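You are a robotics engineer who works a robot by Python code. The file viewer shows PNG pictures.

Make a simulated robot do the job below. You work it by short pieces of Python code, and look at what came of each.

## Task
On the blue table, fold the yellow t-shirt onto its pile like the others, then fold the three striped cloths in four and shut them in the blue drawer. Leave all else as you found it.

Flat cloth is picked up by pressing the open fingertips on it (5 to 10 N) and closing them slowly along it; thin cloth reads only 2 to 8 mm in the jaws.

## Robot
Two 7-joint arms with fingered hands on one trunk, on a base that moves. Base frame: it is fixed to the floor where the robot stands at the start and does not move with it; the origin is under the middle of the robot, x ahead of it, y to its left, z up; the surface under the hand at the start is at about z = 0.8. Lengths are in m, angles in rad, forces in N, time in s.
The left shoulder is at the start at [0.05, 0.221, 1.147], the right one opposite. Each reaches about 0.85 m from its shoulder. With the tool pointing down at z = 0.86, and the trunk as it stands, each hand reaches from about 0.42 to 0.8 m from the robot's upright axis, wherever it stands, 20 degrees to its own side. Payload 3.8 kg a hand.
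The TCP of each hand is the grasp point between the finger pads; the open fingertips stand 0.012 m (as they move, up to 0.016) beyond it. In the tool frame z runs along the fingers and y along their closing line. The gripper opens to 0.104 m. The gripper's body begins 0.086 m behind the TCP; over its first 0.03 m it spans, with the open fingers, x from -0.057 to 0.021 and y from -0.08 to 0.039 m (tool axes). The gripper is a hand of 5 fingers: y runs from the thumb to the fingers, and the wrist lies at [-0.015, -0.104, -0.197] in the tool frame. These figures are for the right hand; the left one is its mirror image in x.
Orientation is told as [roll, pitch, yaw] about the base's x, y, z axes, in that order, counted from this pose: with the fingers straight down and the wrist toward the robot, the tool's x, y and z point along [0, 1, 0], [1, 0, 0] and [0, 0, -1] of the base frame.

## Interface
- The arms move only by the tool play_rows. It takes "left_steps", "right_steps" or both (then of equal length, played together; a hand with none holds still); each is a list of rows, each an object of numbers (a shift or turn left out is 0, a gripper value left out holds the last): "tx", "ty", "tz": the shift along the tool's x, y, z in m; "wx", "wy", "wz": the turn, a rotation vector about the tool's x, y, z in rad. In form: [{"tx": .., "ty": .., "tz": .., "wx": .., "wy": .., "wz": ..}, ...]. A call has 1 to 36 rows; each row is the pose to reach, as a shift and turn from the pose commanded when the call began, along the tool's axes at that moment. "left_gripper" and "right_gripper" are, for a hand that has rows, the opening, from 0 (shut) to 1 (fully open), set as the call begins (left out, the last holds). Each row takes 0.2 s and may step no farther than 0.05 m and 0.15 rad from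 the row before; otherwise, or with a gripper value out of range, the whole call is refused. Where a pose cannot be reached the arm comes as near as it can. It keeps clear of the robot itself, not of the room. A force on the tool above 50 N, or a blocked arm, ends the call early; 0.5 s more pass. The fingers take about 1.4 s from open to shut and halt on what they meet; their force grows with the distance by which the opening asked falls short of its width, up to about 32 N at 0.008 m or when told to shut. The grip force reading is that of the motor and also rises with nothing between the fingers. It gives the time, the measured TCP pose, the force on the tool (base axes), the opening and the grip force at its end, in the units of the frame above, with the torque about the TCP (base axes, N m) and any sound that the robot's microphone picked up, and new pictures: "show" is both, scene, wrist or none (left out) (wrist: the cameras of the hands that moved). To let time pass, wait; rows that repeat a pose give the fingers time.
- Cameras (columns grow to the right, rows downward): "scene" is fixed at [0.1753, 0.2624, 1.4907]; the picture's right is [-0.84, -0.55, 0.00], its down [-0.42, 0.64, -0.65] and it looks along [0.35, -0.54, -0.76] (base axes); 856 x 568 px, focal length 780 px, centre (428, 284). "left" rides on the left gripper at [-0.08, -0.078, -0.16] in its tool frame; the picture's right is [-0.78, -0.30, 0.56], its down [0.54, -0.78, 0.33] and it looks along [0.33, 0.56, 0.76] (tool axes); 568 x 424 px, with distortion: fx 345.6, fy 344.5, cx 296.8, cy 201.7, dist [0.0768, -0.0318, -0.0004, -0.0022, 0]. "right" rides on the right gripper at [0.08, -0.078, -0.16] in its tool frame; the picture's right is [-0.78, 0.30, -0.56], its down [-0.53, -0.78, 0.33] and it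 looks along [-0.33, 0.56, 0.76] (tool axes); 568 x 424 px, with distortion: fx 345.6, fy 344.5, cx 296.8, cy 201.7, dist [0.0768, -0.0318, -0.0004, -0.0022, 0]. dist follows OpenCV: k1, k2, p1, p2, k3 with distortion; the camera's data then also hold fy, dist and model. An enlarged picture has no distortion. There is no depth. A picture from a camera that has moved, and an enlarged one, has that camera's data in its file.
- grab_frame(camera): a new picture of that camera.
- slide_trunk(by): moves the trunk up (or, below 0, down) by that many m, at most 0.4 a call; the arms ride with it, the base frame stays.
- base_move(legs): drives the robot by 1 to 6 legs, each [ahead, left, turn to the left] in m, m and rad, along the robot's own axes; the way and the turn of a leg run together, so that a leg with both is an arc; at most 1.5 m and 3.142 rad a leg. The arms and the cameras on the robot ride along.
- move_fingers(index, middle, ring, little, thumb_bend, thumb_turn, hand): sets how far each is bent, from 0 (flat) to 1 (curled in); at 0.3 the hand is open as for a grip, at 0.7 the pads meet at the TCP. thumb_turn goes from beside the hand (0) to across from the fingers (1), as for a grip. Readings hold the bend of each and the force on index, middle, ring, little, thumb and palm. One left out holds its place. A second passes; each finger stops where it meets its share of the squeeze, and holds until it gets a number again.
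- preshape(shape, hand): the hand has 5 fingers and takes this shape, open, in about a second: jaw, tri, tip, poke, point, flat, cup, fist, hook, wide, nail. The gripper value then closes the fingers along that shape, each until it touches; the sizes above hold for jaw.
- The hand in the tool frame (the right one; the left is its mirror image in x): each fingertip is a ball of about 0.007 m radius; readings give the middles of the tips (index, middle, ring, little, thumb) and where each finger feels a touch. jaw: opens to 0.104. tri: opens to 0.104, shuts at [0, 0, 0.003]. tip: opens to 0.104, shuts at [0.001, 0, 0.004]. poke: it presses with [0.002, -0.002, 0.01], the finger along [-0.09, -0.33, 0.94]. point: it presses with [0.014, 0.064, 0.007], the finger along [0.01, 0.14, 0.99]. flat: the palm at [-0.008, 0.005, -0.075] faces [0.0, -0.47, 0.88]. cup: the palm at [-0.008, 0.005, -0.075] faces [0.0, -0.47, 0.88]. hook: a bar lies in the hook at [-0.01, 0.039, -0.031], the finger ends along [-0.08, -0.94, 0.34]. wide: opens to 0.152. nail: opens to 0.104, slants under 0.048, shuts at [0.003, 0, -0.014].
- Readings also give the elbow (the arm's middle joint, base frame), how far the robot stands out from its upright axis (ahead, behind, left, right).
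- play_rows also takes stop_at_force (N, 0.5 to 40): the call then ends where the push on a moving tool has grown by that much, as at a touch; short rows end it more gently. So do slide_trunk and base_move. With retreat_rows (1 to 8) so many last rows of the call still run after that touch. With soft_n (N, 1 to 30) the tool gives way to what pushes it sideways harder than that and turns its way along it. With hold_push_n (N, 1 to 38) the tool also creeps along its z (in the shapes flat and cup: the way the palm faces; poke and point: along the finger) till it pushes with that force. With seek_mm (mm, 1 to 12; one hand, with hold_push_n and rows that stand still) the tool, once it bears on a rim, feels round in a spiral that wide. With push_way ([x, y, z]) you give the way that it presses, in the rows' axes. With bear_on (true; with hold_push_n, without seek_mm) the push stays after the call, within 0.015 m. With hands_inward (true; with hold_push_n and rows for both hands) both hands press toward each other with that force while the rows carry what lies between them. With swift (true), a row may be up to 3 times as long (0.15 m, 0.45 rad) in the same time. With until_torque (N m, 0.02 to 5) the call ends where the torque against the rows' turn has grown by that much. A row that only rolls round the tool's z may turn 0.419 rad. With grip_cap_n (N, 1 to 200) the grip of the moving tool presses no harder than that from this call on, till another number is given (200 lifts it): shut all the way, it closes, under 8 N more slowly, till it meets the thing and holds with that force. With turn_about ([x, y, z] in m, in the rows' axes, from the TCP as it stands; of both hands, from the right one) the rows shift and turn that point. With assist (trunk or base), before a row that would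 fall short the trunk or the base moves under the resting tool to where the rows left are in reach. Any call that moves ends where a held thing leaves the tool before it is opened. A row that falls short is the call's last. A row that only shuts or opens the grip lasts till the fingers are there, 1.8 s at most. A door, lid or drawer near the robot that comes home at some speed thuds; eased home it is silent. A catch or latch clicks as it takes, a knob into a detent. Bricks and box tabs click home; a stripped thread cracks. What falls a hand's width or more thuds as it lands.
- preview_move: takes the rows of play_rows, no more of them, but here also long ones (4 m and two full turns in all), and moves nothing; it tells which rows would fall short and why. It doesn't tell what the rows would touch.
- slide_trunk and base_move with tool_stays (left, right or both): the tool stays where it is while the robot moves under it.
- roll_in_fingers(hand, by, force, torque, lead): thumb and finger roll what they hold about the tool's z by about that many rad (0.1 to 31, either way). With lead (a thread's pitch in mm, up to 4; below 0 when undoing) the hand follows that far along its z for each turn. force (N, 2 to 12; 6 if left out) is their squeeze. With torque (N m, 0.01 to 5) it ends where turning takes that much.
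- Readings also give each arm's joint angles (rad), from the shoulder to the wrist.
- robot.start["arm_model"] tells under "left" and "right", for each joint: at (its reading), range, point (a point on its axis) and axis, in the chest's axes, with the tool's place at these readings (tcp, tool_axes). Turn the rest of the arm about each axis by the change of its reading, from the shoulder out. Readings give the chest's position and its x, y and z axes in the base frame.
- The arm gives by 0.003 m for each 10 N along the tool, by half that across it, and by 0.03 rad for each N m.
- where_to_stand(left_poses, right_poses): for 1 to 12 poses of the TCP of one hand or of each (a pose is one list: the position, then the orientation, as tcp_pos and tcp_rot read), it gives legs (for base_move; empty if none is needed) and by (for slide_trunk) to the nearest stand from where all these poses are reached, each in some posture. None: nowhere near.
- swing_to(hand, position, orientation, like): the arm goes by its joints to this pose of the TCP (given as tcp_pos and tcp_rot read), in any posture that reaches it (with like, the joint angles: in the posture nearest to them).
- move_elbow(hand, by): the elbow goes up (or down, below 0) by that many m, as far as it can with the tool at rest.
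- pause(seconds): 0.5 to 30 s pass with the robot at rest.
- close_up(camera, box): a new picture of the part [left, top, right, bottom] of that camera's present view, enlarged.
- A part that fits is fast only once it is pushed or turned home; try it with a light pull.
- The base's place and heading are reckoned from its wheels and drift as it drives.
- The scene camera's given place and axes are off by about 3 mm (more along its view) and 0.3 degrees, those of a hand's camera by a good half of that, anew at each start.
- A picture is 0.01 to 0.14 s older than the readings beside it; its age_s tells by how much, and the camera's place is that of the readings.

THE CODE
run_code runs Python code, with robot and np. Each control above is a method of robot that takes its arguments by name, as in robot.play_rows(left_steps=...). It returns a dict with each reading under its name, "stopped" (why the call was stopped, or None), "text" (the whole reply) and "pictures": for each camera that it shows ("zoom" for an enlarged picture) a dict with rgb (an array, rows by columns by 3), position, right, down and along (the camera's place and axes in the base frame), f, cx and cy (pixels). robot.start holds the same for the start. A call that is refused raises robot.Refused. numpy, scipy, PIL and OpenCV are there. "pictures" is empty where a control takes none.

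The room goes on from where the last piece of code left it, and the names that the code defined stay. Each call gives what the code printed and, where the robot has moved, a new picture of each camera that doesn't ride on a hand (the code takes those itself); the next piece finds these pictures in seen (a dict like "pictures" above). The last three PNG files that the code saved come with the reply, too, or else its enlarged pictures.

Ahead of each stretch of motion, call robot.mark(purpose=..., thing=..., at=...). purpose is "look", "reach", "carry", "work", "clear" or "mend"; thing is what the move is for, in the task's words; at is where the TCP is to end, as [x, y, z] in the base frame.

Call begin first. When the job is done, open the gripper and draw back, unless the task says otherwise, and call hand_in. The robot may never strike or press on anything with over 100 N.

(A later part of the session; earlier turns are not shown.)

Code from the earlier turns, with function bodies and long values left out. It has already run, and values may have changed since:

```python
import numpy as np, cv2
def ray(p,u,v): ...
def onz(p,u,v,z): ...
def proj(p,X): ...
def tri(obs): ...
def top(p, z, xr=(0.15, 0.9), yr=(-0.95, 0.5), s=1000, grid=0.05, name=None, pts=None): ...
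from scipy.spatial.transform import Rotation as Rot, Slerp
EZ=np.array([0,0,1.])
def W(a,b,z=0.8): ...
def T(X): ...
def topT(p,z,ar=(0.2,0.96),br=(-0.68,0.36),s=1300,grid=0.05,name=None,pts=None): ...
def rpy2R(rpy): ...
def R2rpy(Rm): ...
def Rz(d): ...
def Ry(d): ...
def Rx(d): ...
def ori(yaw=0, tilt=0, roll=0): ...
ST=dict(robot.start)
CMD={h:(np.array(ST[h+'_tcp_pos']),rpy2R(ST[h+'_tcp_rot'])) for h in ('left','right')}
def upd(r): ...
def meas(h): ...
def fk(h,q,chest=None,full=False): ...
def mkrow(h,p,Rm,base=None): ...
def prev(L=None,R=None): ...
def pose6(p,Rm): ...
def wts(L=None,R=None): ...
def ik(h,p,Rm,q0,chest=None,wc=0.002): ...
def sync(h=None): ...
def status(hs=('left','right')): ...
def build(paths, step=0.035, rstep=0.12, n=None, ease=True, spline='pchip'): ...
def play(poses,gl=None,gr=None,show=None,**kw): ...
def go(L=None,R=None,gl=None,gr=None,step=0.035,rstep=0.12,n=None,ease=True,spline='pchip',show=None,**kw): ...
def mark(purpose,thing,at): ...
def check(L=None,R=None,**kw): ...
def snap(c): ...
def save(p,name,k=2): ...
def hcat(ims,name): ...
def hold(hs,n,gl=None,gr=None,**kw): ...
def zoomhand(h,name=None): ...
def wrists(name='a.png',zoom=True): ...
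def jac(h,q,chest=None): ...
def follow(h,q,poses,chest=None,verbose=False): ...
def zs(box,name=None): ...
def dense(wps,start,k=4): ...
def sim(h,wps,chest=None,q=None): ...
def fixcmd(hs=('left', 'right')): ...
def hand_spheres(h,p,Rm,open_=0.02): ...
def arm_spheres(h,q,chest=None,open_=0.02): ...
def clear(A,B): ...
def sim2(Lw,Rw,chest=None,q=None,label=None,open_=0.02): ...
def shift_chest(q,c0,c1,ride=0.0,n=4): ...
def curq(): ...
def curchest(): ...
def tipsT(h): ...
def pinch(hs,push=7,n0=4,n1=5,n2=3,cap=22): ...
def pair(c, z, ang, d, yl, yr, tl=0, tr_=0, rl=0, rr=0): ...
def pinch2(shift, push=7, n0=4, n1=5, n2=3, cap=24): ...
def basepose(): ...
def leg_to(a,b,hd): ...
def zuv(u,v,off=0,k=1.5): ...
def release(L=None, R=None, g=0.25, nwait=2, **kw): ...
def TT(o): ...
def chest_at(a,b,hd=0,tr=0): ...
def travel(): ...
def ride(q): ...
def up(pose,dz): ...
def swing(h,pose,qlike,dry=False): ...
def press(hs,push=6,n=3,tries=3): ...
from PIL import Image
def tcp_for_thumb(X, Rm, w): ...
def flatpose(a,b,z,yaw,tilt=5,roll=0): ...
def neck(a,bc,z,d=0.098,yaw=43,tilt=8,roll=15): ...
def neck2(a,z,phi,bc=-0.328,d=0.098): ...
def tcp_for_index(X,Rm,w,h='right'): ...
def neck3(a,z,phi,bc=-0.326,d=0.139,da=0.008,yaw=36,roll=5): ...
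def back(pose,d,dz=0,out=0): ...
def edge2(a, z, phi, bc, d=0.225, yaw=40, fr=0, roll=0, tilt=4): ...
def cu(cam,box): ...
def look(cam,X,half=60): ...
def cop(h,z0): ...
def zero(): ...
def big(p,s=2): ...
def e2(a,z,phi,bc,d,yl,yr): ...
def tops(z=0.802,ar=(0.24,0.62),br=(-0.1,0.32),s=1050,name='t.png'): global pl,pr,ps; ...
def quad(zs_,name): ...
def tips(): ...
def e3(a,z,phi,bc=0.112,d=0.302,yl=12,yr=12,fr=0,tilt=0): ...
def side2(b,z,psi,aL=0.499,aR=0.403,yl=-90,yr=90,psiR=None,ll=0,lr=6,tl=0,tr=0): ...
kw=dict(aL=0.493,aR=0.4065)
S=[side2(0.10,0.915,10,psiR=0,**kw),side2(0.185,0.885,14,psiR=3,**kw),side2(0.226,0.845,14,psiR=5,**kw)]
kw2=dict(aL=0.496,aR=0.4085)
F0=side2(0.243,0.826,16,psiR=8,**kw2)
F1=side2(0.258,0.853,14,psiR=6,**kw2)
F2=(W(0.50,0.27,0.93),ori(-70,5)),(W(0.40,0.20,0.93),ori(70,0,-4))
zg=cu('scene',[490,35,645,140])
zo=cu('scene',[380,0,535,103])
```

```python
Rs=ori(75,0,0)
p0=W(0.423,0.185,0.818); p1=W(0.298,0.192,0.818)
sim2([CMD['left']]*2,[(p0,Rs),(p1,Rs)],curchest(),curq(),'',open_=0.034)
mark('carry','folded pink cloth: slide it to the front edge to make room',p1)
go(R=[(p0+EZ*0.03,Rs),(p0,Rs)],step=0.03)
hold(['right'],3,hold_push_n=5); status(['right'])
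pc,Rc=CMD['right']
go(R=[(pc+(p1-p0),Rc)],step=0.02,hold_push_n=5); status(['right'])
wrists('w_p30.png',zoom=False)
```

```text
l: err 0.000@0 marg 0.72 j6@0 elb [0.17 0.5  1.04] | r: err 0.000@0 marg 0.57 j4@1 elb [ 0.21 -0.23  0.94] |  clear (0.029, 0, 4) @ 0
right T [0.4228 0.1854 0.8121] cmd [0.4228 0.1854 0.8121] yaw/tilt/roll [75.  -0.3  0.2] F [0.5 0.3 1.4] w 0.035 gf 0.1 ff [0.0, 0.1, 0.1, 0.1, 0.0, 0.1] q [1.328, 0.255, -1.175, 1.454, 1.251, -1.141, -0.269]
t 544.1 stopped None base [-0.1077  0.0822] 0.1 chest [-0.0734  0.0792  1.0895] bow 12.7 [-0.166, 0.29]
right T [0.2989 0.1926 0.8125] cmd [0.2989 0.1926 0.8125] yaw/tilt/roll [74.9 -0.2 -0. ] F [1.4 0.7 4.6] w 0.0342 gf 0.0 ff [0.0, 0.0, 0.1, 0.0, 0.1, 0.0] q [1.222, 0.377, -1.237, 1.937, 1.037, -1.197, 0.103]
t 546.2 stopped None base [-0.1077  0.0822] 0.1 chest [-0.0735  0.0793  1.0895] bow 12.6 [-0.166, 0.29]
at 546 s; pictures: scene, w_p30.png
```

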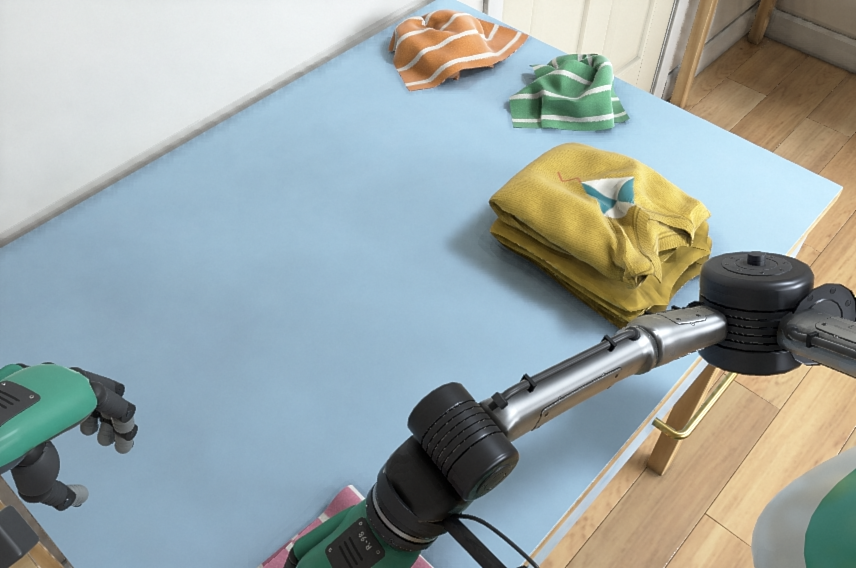

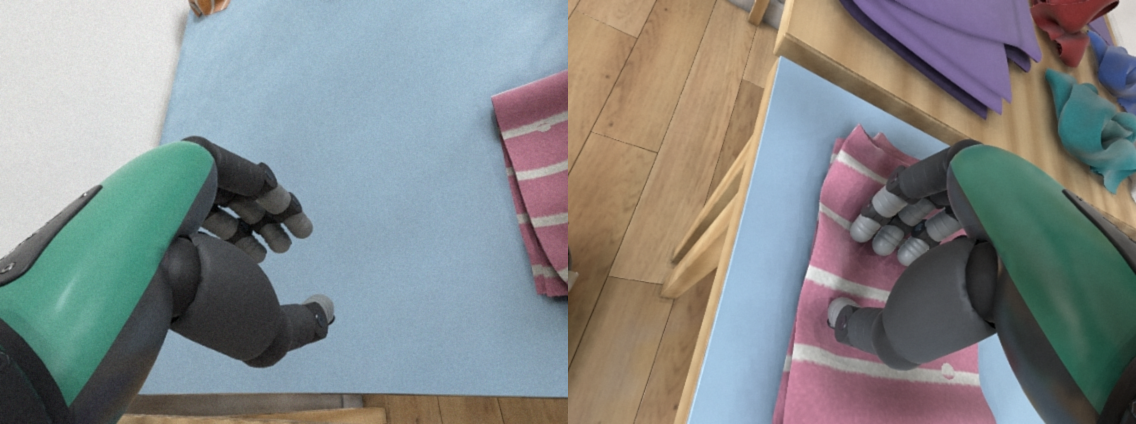

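```python
ps=snap('scene')
for nm,(u,v) in dict(leg1=(757,42),doorbase=(668,98),wallbase=(700,98),wallbase2=(760,38),wall3=(856,78)).items(): print(nm,T(onz(ps,u,v,0.0)).round(2))
for ba,bb,hd in [(-0.08,-0.42,0),(-0.05,-0.40,0),(-0.05,-0.36,-10)]:
    ch=chest_at(ba,bb,hd,-0.059)
    GL=(W(0.626,-0.445,0.812),ori(-45,-1)); GR=(W(0.535,-0.545,0.812),ori(20,-1))
    S=[(up(GL,0.14),up(GR,0.14)),(GL,GR),(up(GL,0.08),up(GR,0.08)),e3(0.60,1.0,5,-0.49,0.2,20,35,fr=-20),e3(0.60,1.17,25,-0.45,0.23,20,20)]
    q0={h:ST[h+'_joint angles'] for h in ('left','right')}
    sim2([s[0] for s in S],[s[1] for s in S],ch,q0,str((ba,bb,hd)),open_=0.03)
```

```text
leg1 [ 0.89 -2.19  0.  ]
doorbase [ 0.95 -1.71  0.  ]
wallbase [ 0.88 -1.78  0.  ]
wallbase2 [ 0.9  -2.22  0.  ]
wall3 [ 0.56 -2.22  0.  ]
(-0.08, -0.42, 0) l: err 0.000@2 marg 0.42 j4@0 elb [ 0.28 -0.2   1.03] | r: err 0.000@2 marg 0.54 j4@0 elb [ 0.23 -0.74  0.94] |  clear (0.036, 11, 11) @ 0
(-0.05, -0.4, 0) l: err 0.000@2 marg 0.57 j2@0 elb [ 0.31 -0.16  1.03] | r: err 0.000@2 marg 0.50 j4@0 elb [ 0.26 -0.73  0.94] |  clear (0.036, 11, 11) @ 0
(-0.05, -0.36, -10) l: err 0.000@2 marg 0.65 j6@4 elb [ 0.34 -0.12  1.02] | r: err 0.000@2 marg 0.57 j4@0 elb [ 0.2  -0.73  0.95] |  clear (0.036, 11, 11) @ 0
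at 546 s; pictures: none, as the robot has not moved
```

```python
tb=(-0.06,-0.42); b0=basepose(); dv=W(b0[0]-tb[0],b0[1]-tb[1],0)
HL=(W(0.60,-0.42,0.955),ori(-45,0)); HR=(W(0.50,-0.55,0.955),ori(22,0))
pr_=CMD['right']
Lw=[(W(0.52,0.24,0.94),ori(-62,3)),(HL[0]+dv,HL[1])]; Rw=[(pr_[0]+EZ*0.05,pr_[1]),(HR[0]+dv,HR[1])]
sim2(Lw,Rw,curchest(),curq(),'',open_=0.034)
mark('reach','green striped cloth: two corners',W(0.535,-0.545,0.812))
go(L=Lw,R=Rw,step=0.04)
pk=snap('right')
upd(robot.base_move(legs=[leg_to(tb[0],tb[1],0)])); sync(); status()
wrists('w_g1.png',zoom=False); tops(name='t_g1.png',ar=(0.48,0.76),br=(-0.68,-0.38),s=1480)
```

```text
l: err 0.000@0 marg 0.77 j2@1 elb [0.19 0.49 1.05] | r: err 0.000@0 marg 0.47 j4@1 elb [ 0.22 -0.22  0.96] |  clear (0.067, 11, 11) @ 1
left T [ 0.5996 -0.4242  0.9553] cmd [ 0.5996 -0.4242  0.9553] yaw/tilt/roll [-45.2  -0.1   0. ] F [ 0.6 -0.1  0.8] w 0.0338 gf 0.2 ff [0.0, 0.0, 0.0, 0.1, 0.0, 0.1] q [1.775, 0.37, -1.321, 1.197, 1.449, -1.147, 0.03]
right T [ 0.499  -0.5543  0.9516] cmd [ 0.499  -0.5543  0.9516] yaw/tilt/roll [21.9 -0.4  0.1] F [-1.2 -1.4  0. ] w 0.0346 gf 0.0 ff [0.0, 0.1, 0.0, 0.0, 0.0, 0.1] q [1.365, 0.784, -0.86, 1.922, 1.058, -1.494, 0.536]
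t 552.9 stopped None base [-0.0608 -0.4269] -0.13 chest [-0.0267 -0.4262  1.0897] bow 12.6 [-0.166, 0.29]
at 553 s; pictures: scene, w_g1.png, t_g1.png
```

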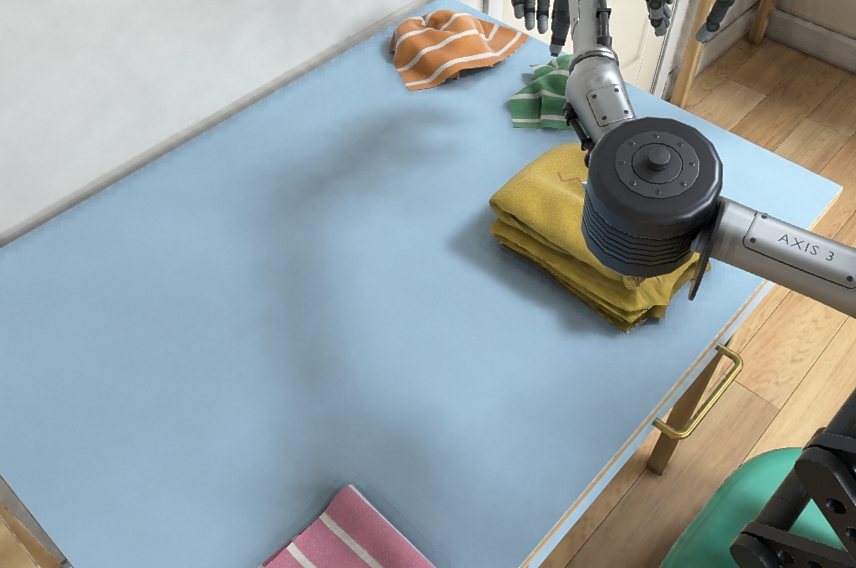

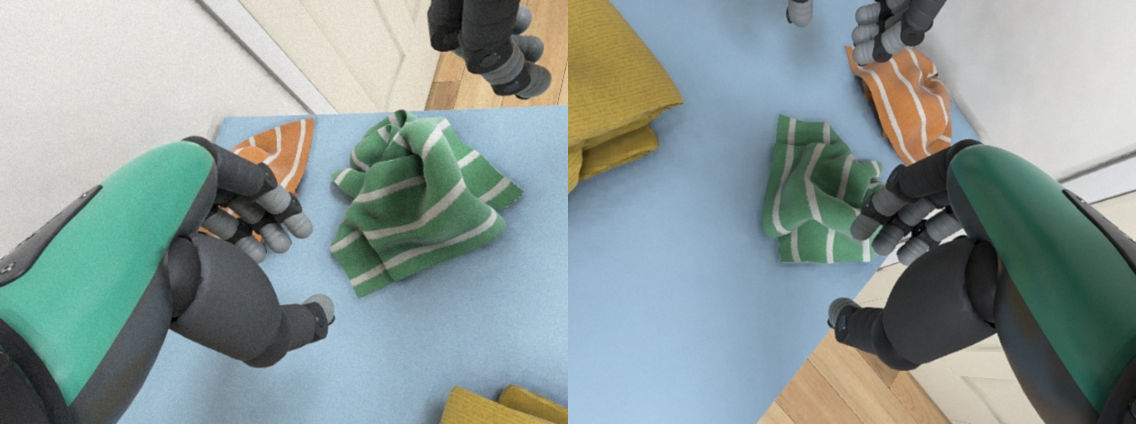

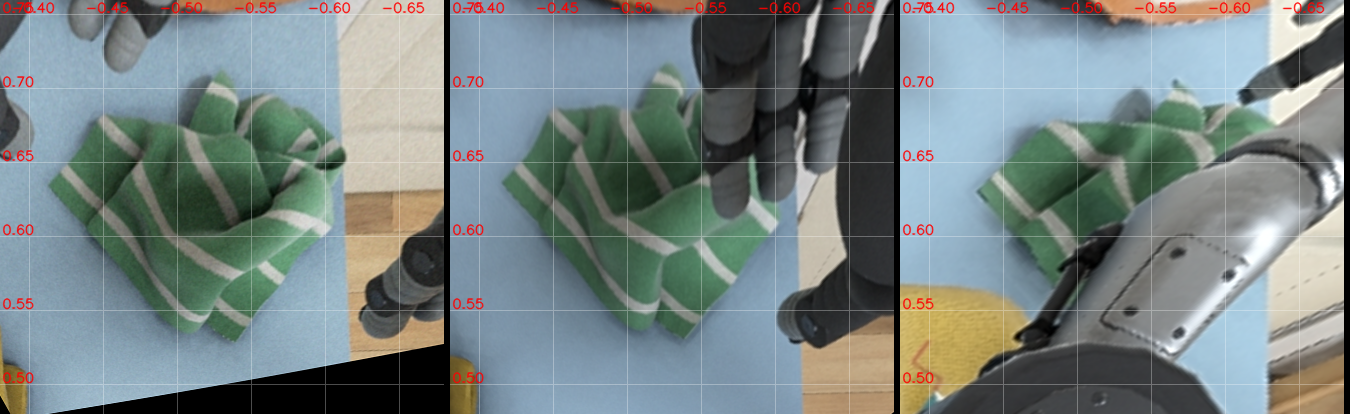

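```python
gl_=cu('left',[310,100,550,310]); gr_=cu('right',[170,95,390,275])
Image.fromarray(np.hstack([gl_['rgb'][:420],gr_['rgb'][:420]])).save('c_g1.png'); print(gl_['rgb'].shape,gr_['rgb'].shape)
hcat([topT(gl_,0.802,(0.50,0.70),(-0.60,-0.40),2800,grid=0.02),topT(gr_,0.802,(0.50,0.70),(-0.60,-0.40),2800,grid=0.02)],'t_g2.png')
```

```text
(421, 568, 3) (421, 568, 3)
at 553 s; pictures: c_g1.png, t_g2.png
```

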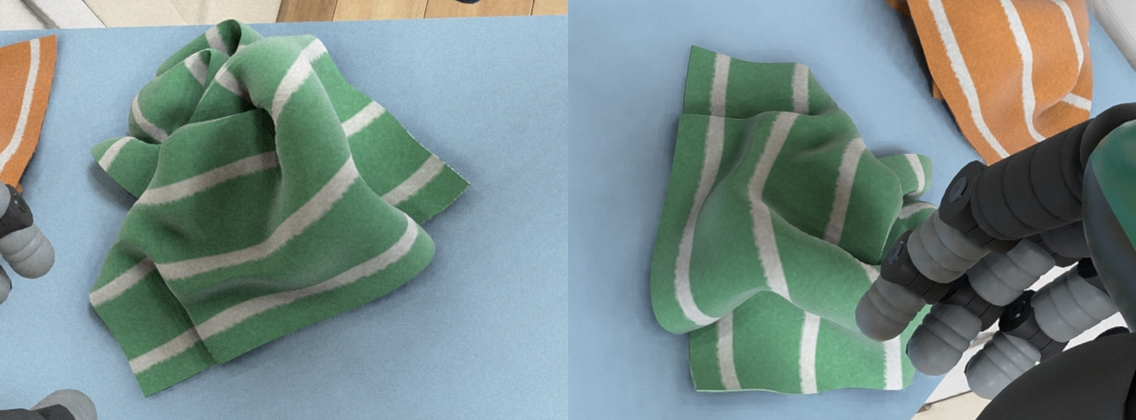

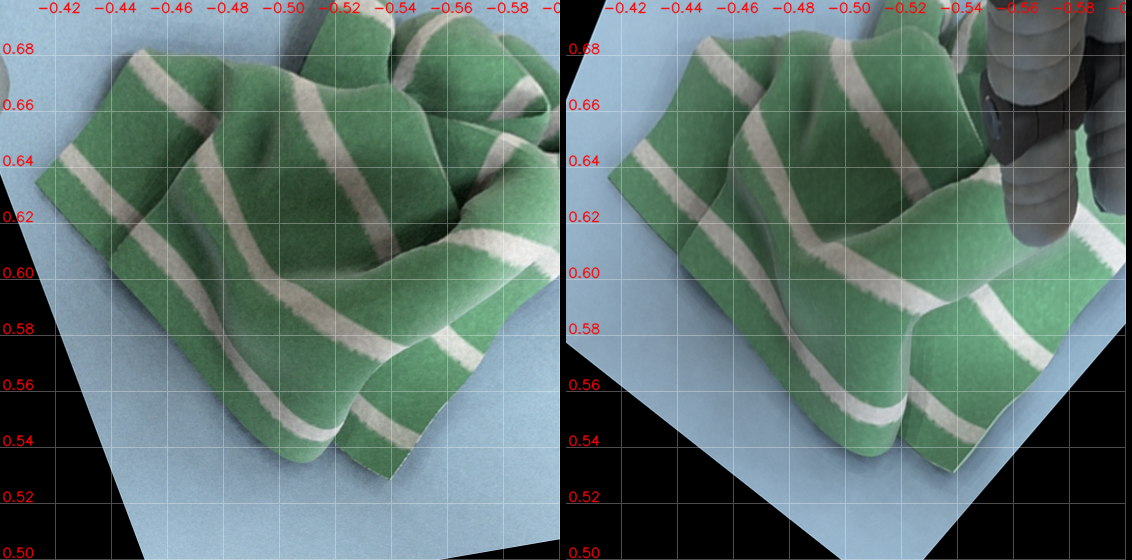

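```python
for yl,yr in [(-42,10),(-50,12),(-55,15)]:
    RL=ori(yl,-1.6); RR=ori(yr,-1.6)
    pL=tcp_for_thumb((0.6205,-0.4175,0.81),RL,0.032); pL[2]=0.815
    pR=tcp_for_thumb((0.5235,-0.547,0.81),RR,0.033); pR[2]=0.813
    eL=pL-RL[:,1]*0.011; eR=pR-RR[:,1]*0.011
    print(T(pL),T(pR),clear(hand_spheres('left',eL,RL),hand_spheres('right',eR,RR)))
    sim2([(pL+EZ*0.05,RL),(pL,RL)],[(pR+EZ*0.05,RR),(pR,RR)],curchest(),curq(),'',open_=0.033)
```

```text
[ 0.6384 -0.4336  0.815 ] [ 0.5477 -0.5427  0.813 ] (0.027, 11, 11)
 l: err 0.000@0 marg 0.58 j4@1 elb [ 0.3  -0.18  1.03] | r: err 0.000@0 marg 0.56 j6@0 elb [ 0.23 -0.81  0.96] |  clear (0.02, 11, 11) @ 0
[ 0.636  -0.4359  0.815 ] [ 0.5475 -0.5419  0.813 ] (0.037, 11, 11)
 l: err 0.000@0 marg 0.51 j4@1 elb [ 0.3  -0.18  1.03] | r: err 0.000@0 marg 0.57 j6@0 elb [ 0.23 -0.81  0.96] |  clear (0.028, 11, 11) @ 0
[ 0.6343 -0.4372  0.815 ] [ 0.5472 -0.5406  0.813 ] (0.048, 11, 11)
 l: err 0.000@0 marg 0.45 j4@1 elb [ 0.3  -0.19  1.03] | r: err 0.000@0 marg 0.58 j6@0 elb [ 0.22 -0.81  0.96] |  clear (0.037, 11, 11) @ 0
at 553 s; pictures: none, as the robot has not moved
```

```python
RL=ori(-45,-1.5); RR=ori(11,-1.4)
pL=tcp_for_thumb((0.6205,-0.4175,0.81),RL,0.032); pL[2]=0.815
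pR=tcp_for_thumb((0.5235,-0.5475,0.81),RR,0.033); pR[2]=0.8135
mark('reach','green striped cloth: two corners',pR)
go(L=[(pL+W(0,0.004,0.04),RL)],R=[(pR+W(0,-0.008,0.04),RR)],gl=0.31,gr=0.32,step=0.035); Z0=zero()
go(L=[(pL+W(0,0.002,0.012),RL),(pL,RL)],R=[(pR+W(0,-0.003,0.012),RR),(pR,RR)],step=0.018)
hold(['left','right'],4,hold_push_n=8); status()
for h in ('left','right'): cop(h,Z0)
wrists('w_g2.png')
```

```text
left T [ 0.6375 -0.4342  0.8118] cmd [ 0.6375 -0.4342  0.8118] yaw/tilt/roll [-45.2  -1.1  -0.1] F [0.9 0.2 6.2] w 0.0338 gf 0.0 ff [0.0, 0.0, 0.0, 0.0, 0.2, 0.1] q [1.581, 0.188, -1.379, 0.85, 1.426, -0.929, -0.182]
right T [ 0.5478 -0.5419  0.8096] cmd [ 0.5478 -0.5419  0.8096] yaw/tilt/roll [11.2 -0.8 -0.1] F [-1.3 -2.   8.1] w 0.0346 gf 0.0 ff [0.0, 0.1, 0.1, 0.0, 0.0, 0.0] q [1.197, 0.668, -1.026, 1.714, 0.733, -1.274, 0.7]
t 556.6 stopped None base [-0.0609 -0.4266] -0.13 chest [-0.028  -0.4251  1.0895] bow 12.6 [-0.166, 0.29]
left Fz 5.4 cop x,y -0.0005 0.0183 touch [[-0.0111, 0.0258, 0.0132], None, None, None, None] tips [[-0.006, 0.0231, 0.0042], [0.0107, 0.0232, 0.004], [-0.0002, -0.0241, 0.0038]]
right Fz 8.2 cop x,y -0.0021 0.015 touch [None, None, None, None, [0.0019, -0.0156, 0.0142]] tips [[0.0067, 0.0229, 0.0045], [-0.0113, 0.0227, 0.0029], [-0.0001, -0.0254, 0.0028]]
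at 557 s; pictures: scene, w_g2.png
```

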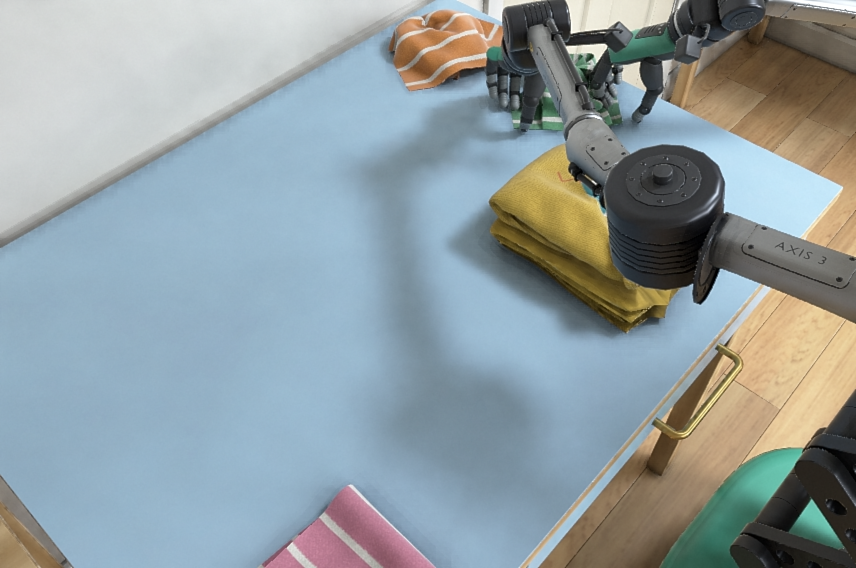

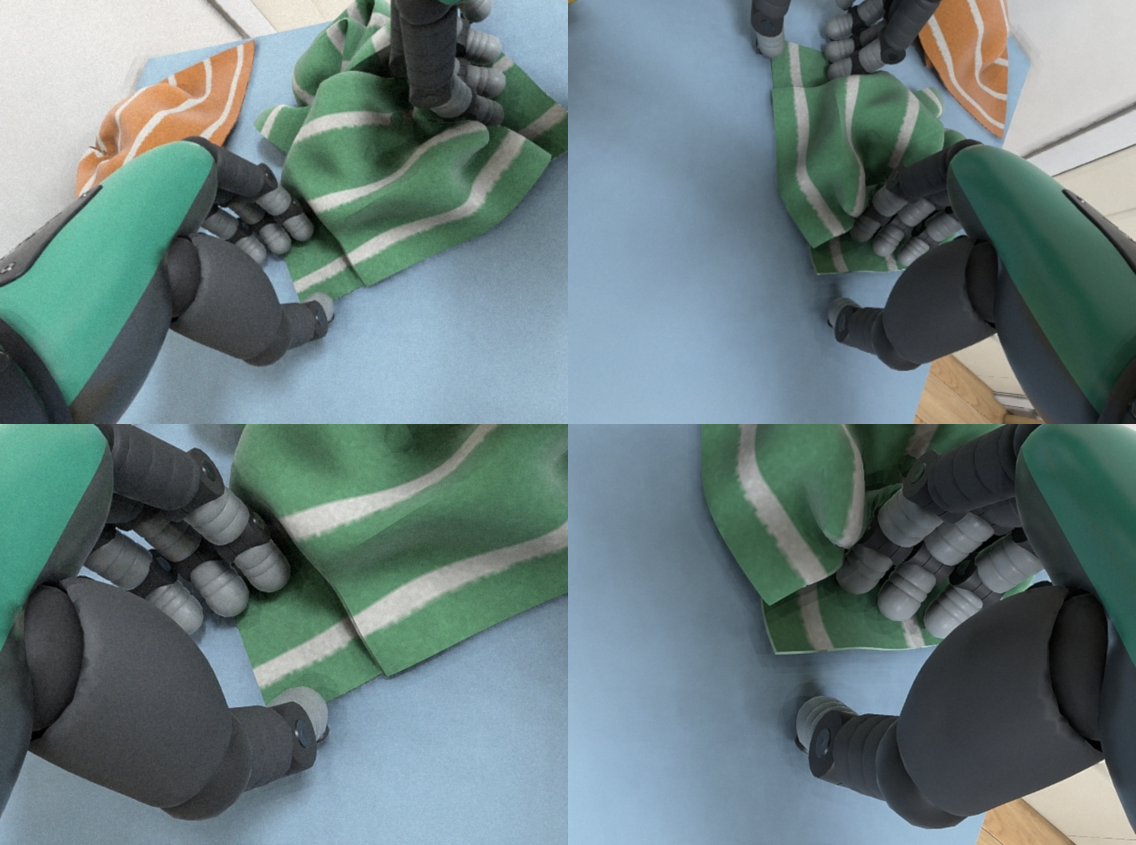

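```python
pinch2({'left':-0.011,'right':-0.006},push=8,n0=0,n1=6,cap=22)
tips(); wrists('w_g3.png')
```

```text
widths [0.0, 0.0]
left T [ 0.6288 -0.4276  0.8111] cmd [ 0.6288 -0.4276  0.8111] yaw/tilt/roll [-45.3  -1.3  -0.2] F [-0.4  0.   6.5] w 0.0 gf 21.9 ff [0.1, 0.1, 0.0, 0.1, 0.0, 0.1] q [1.574, 0.243, -1.384, 0.937, 1.408, -0.934, -0.14]
right T [ 0.5412 -0.5428  0.8095] cmd [ 0.5412 -0.5428  0.8095] yaw/tilt/roll [11.2 -1.2 -0.2] F [-1.8 -2.4  6.4] w 0.0 gf 22.0 ff [0.0, 0.0, 0.0, 0.1, 0.0, 0.0] q [1.19, 0.681, -1.025, 1.74, 0.737, -1.286, 0.709]
t 559.2 stopped None base [-0.0609 -0.4266] -0.13 chest [-0.0279 -0.4252  1.0893] bow 12.6 [-0.166, 0.29]
left [[-0.0047, 0.0031, 0.0038], [0.0107, -0.0009, 0.0024], [0.0024, 0.0, 0.0012]]
right [[0.0065, 0.0027, 0.0041], [-0.0099, -0.0003, 0.0034], [-0.0008, -0.0018, 0.0031]]
at 559 s; pictures: scene, w_g3.png
```

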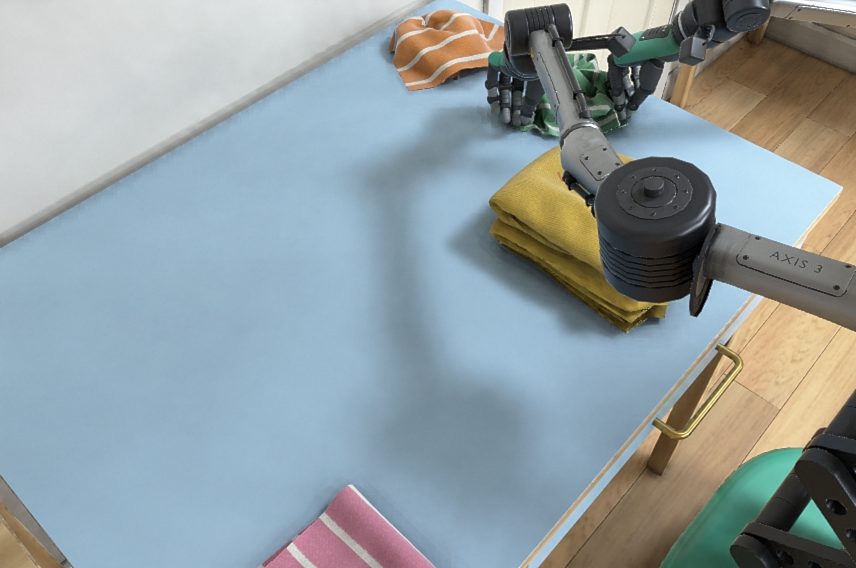

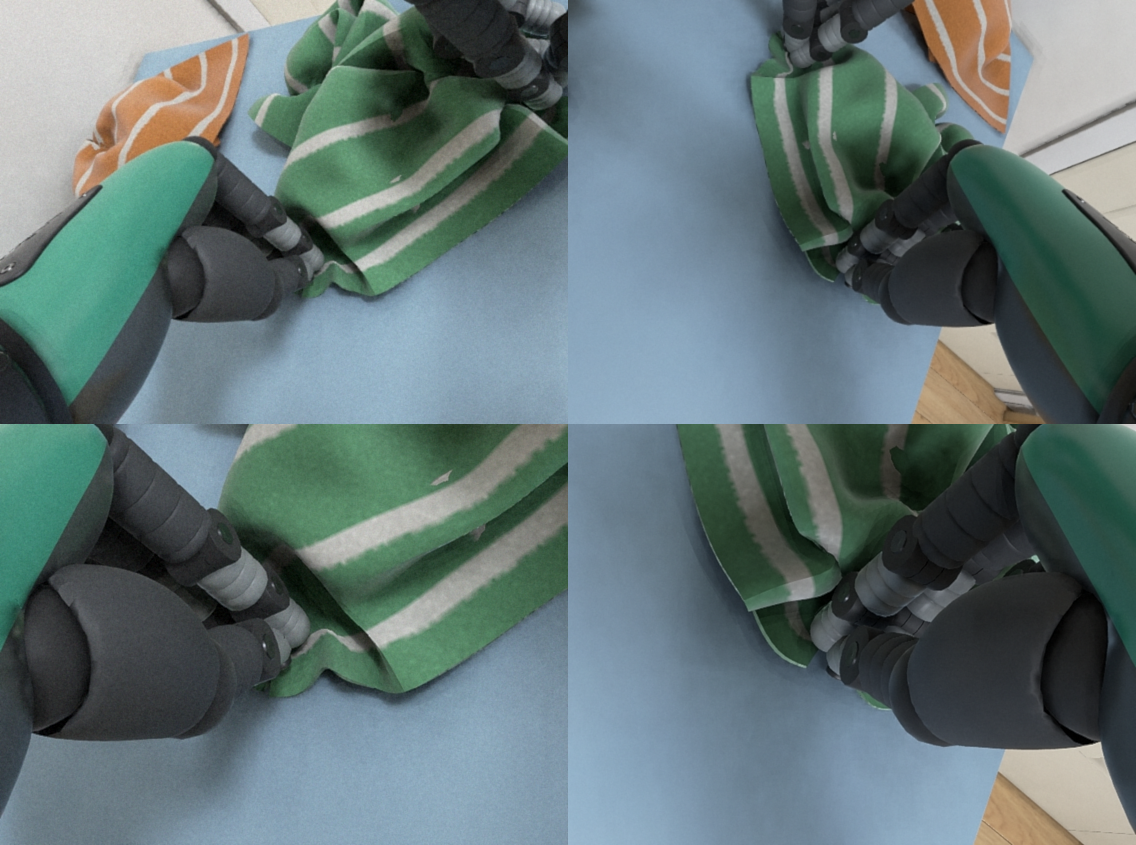

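```python
mark('work','green striped cloth: lift by two corners',CMD['right'][0]+EZ*0.03)
go(L=[up(CMD['left'],0.03)],R=[up(CMD['right'],0.03)],step=0.012); tips()
wrists('w_g4.png'); tops(name='t_g3.png',ar=(0.48,0.72),br=(-0.62,-0.38),s=1800)
```

```text
left [[-0.0059, 0.007, 0.0051], [0.0114, 0.0012, 0.0026], [0.0015, 0.0026, 0.0011]]
right [[0.0018, 0.0048, 0.004], [-0.0107, 0.0036, 0.0038], [-0.0028, -0.0012, 0.0023]]
at 563 s; pictures: scene, w_g4.png, t_g3.png
```

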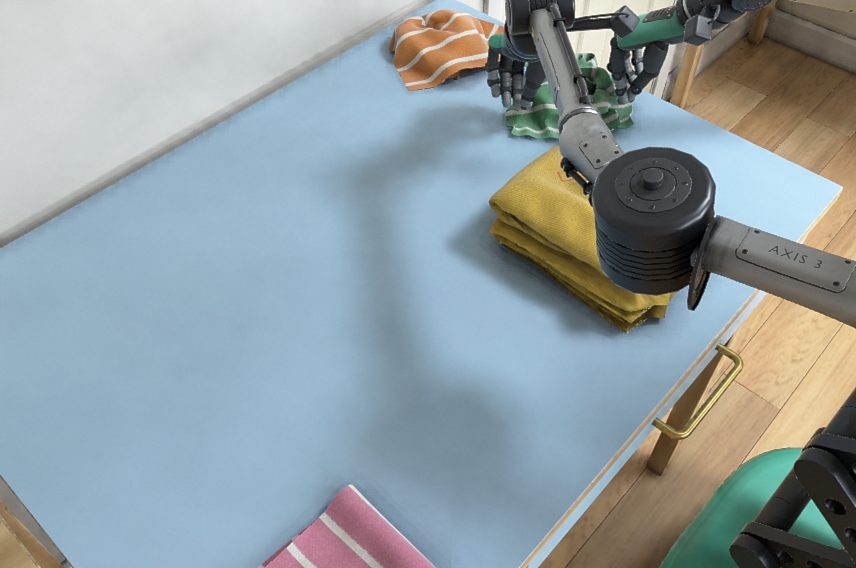

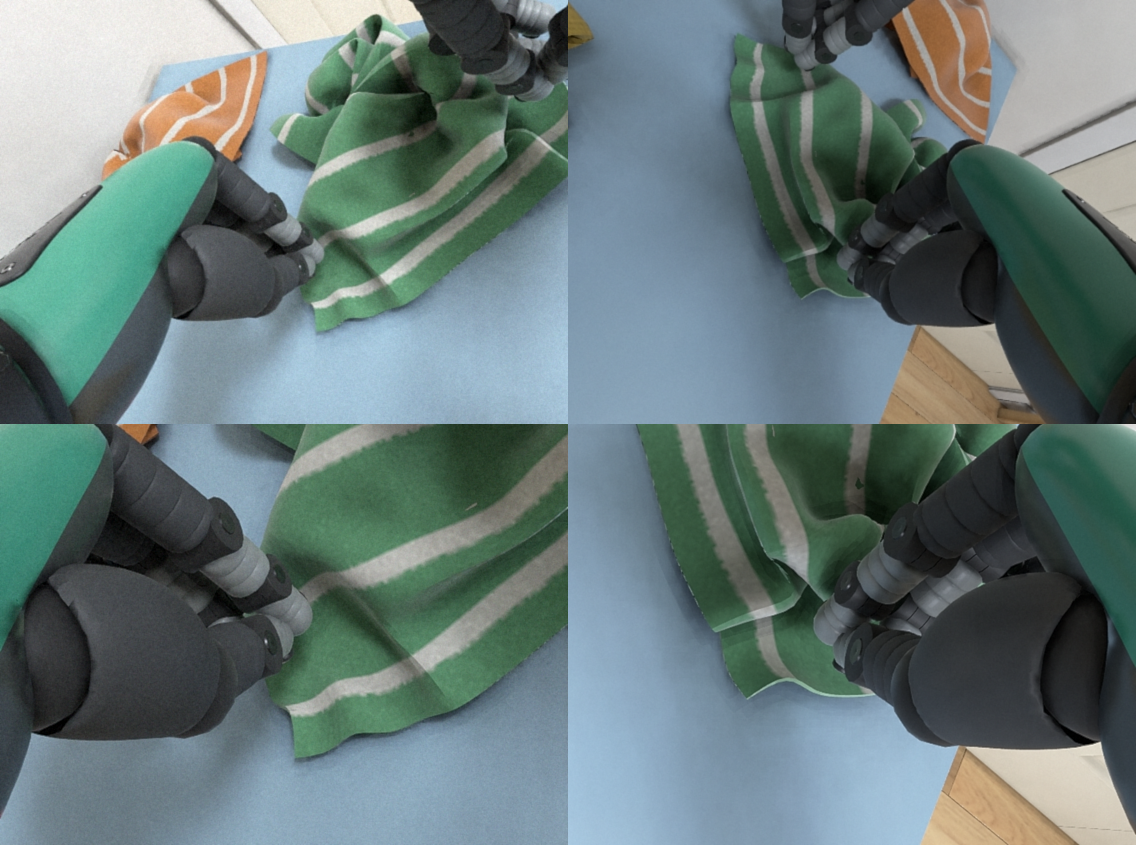

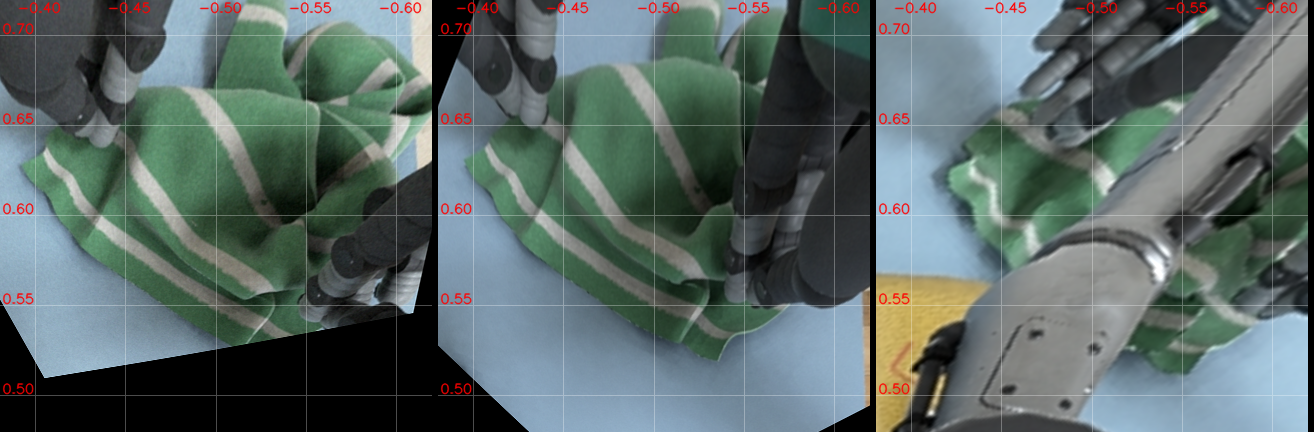

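```python
z1=look('left',(0.615,-0.415,0.805),80); z2=look('right',(0.615,-0.415,0.805),60); z3=look('left',(0.545,-0.53,0.805),80); z4=look('right',(0.545,-0.535,0.805),75)
quad([z1,z2,z3,z4],'c_g2.png')
hcat([topT(z1,0.802,(0.57,0.68),(-0.48,-0.37),5000,grid=0.01),topT(z4,0.802,(0.50,0.61),(-0.59,-0.48),5000,grid=0.01)],'t_g4.png')
```

```text
at 566 s; pictures: c_g2.png, t_g4.png
```

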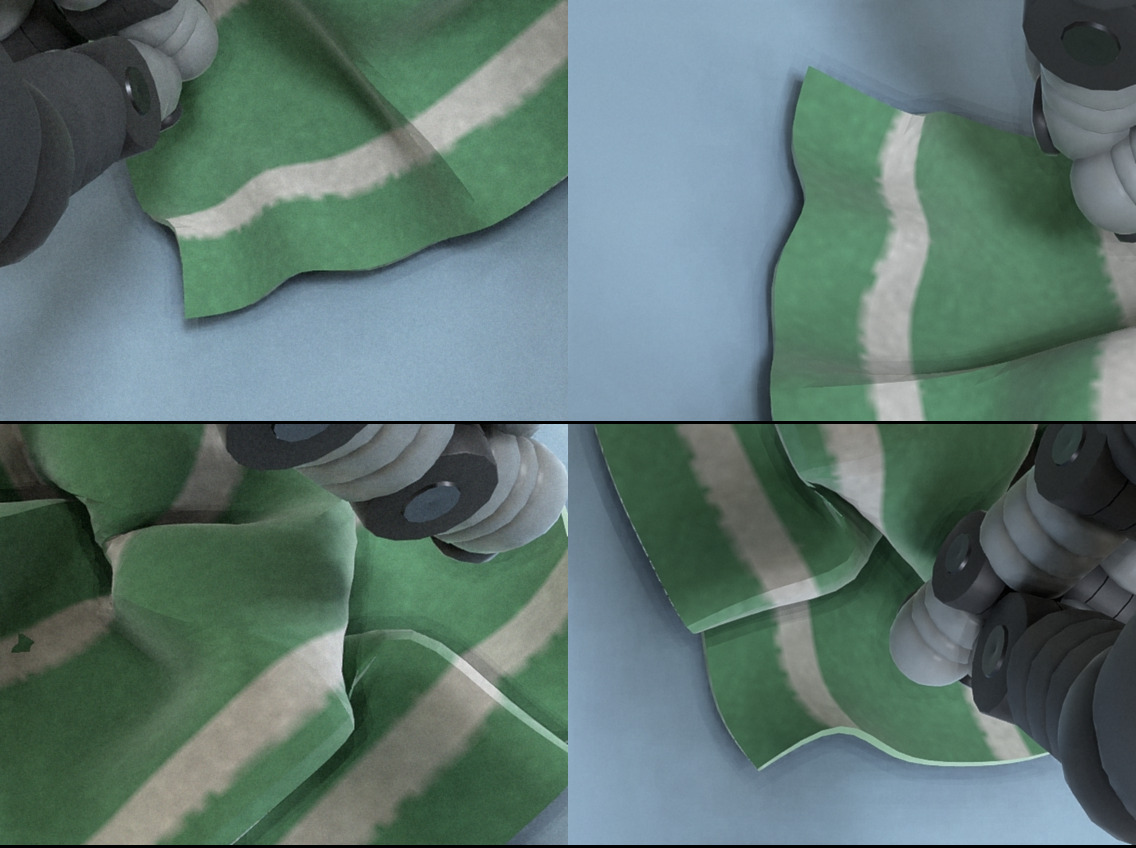

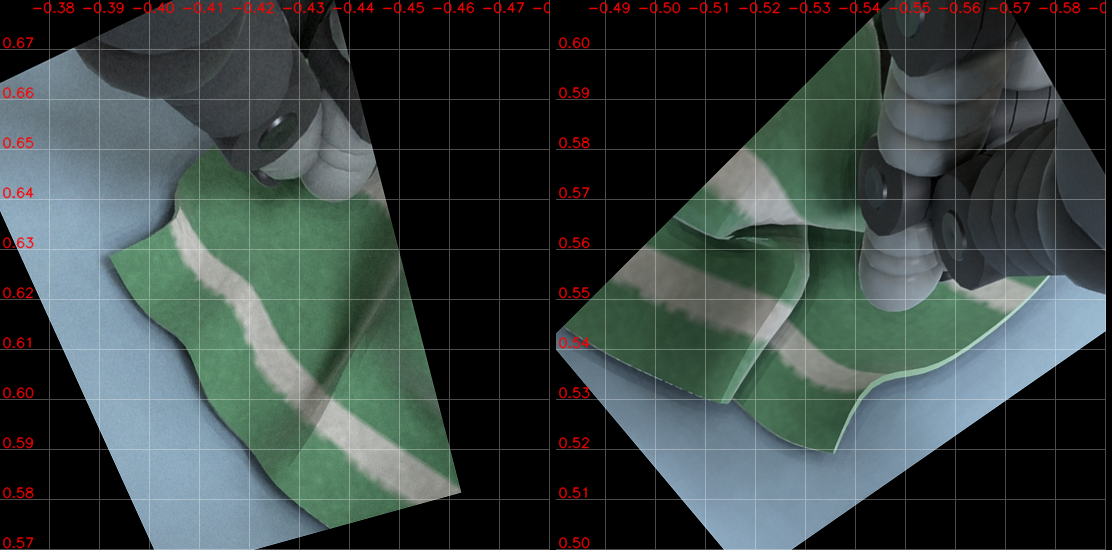

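```python
RL=ori(-54,-0.7)
pL=tcp_for_thumb((0.6052,-0.3995,0.81),RL,0.041); pL[2]=0.8145
mark('mend','green striped cloth: pinch the left corner again, larger bite',pL)
Rh=(W(0.535,-0.55,0.86),ori(15,-1))
go(L=[(pL+EZ*0.022,RL)],R=[Rh],gl=0.395,gr=0.40,n=4); Z0=zero()
go(L=[(pL,RL)],step=0.015)
hold(['left'],4,hold_push_n=9); status(['left']); y=cop('left',Z0)
wrists('w_g5.png')
```

```text
left T [ 0.622  -0.4239  0.8122] cmd [ 0.622  -0.4239  0.8122] yaw/tilt/roll [-53.6  -0.4   0. ] F [-0.1 -0.1  8. ] w 0.0403 gf 0.1 ff [0.0, 0.1, 0.0, 0.0, 0.0, 0.0] q [1.543, 0.26, -1.316, 0.941, 1.471, -0.969, -0.349]
t 569.9 stopped None base [-0.0609 -0.4266] -0.13 chest [-0.0273 -0.4253  1.0891] bow 12.6 [-0.166, 0.29]
left Fz 7.2 cop x,y -0.0068 0.0279 touch [[-0.0111, 0.0258, 0.0132], None, None, None, None] tips [[-0.006, 0.0267, 0.0045], [0.0106, 0.0271, 0.0042], [0.0, -0.0285, 0.0029]]
at 570 s; pictures: scene, w_g5.png
```

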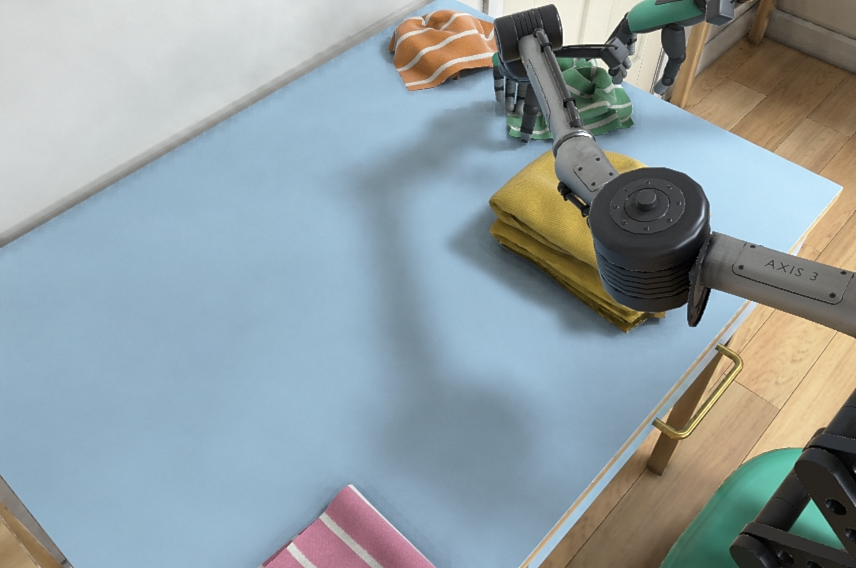

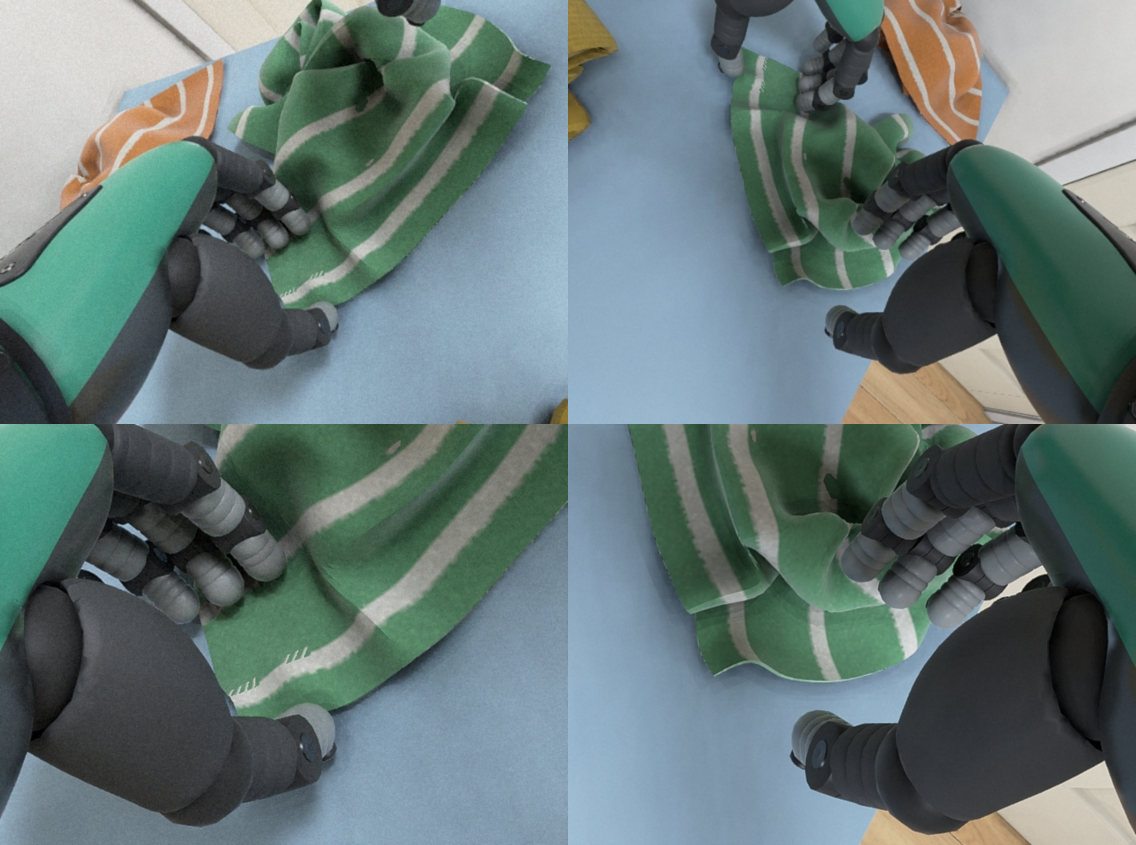

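```python
def level(hs,want=0.003,tol=0.013,push=9,nmax=3,step0=1.2):
    st={h:step0 for h in hs}; last={h:0 for h in hs}
    for it in range(nmax+1):
        ys={h:cop(h,Z0)-(want[h] if isinstance(want,dict) else want) for h in hs}
        if all(abs(y)<tol for y in ys.values()) or it==nmax: return ys
        ps_={}
        for h in hs:
            s=0 if abs(ys[h])<tol else np.sign(ys[h])
            if s*last[h]<0: st[h]*=0.5
            if s: last[h]=s
            p,Rm=CMD[h]; R2=Rm@Rot.from_rotvec([-np.radians(st[h]*s),0,0]).as_matrix()
            ps_[h]=[(p,R2)]*2
        play(ps_,hold_push_n=push)
print(np.degrees(Rot.from_matrix(ori(0,0).T@ori(0,5)).as_rotvec()))
ys=level(['left']); status(['left'])
if abs(ys['left'])<0.018:
    pinch2({'left':-0.008},push=9,n0=0,n1=6,cap=22); cop('left',Z0)
wrists('w_g6.png')
```

```text
[-5.  0. -0.]
left Fz 7.2 cop x,y -0.0068 0.0279 touch [[-0.0111, 0.0258, 0.0132], None, None, None, None] tips [[-0.006, 0.0267, 0.0045], [0.0106, 0.0271, 0.0042], [0.0, -0.0285, 0.0029]]
left Fz 7.7 cop x,y -0.0026 0.0127 touch [None, None, None, None, [-0.004, -0.0315, 0.012]] tips [[-0.006, 0.0267, 0.0045], [0.0106, 0.0271, 0.0042], [0.0, -0.0285, 0.0029]]
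left T [ 0.6219 -0.4235  0.8113] cmd [ 0.6219 -0.4235  0.8113] yaw/tilt/roll [-53.5   0.8   0.1] F [-0.2  0.5  8.5] w 0.0414 gf 0.0 ff [0.0, 0.0, 0.0, 0.0, 3.3, 0.1] q [1.531, 0.279, -1.309, 0.967, 1.47, -0.948, -0.349]
t 570.6 stopped None base [-0.0609 -0.4266] -0.13 chest [-0.0276 -0.4254  1.0891] bow 12.6 [-0.166, 0.29]
  widths [0.0]
left T [ 0.6168 -0.4176  0.8127] cmd [ 0.6168 -0.4176  0.8127] yaw/tilt/roll [-53.5   0.7   0.1] F [-0.3 -0.4  8.5] w 0.0 gf 21.3 ff [0.1, 0.0, 0.0, 0.0, 0.0, 0.0] q [1.525, 0.312, -1.309, 1.016, 1.461, -0.953, -0.328]
t 573.5 stopped None base [-0.0609 -0.4266] -0.13 chest [-0.0277 -0.4254  1.0891] bow 12.6 [-0.166, 0.29]
left Fz 7.7 cop x,y 0.0001 -0.0003 touch [None, None, None, None, [-0.004, -0.0315, 0.012]] tips [[-0.0045, 0.0073, 0.0041], [0.0104, 0.0055, 0.0053], [0.002, -0.0074, 0.0047]]
at 574 s; pictures: scene, w_g6.png
```

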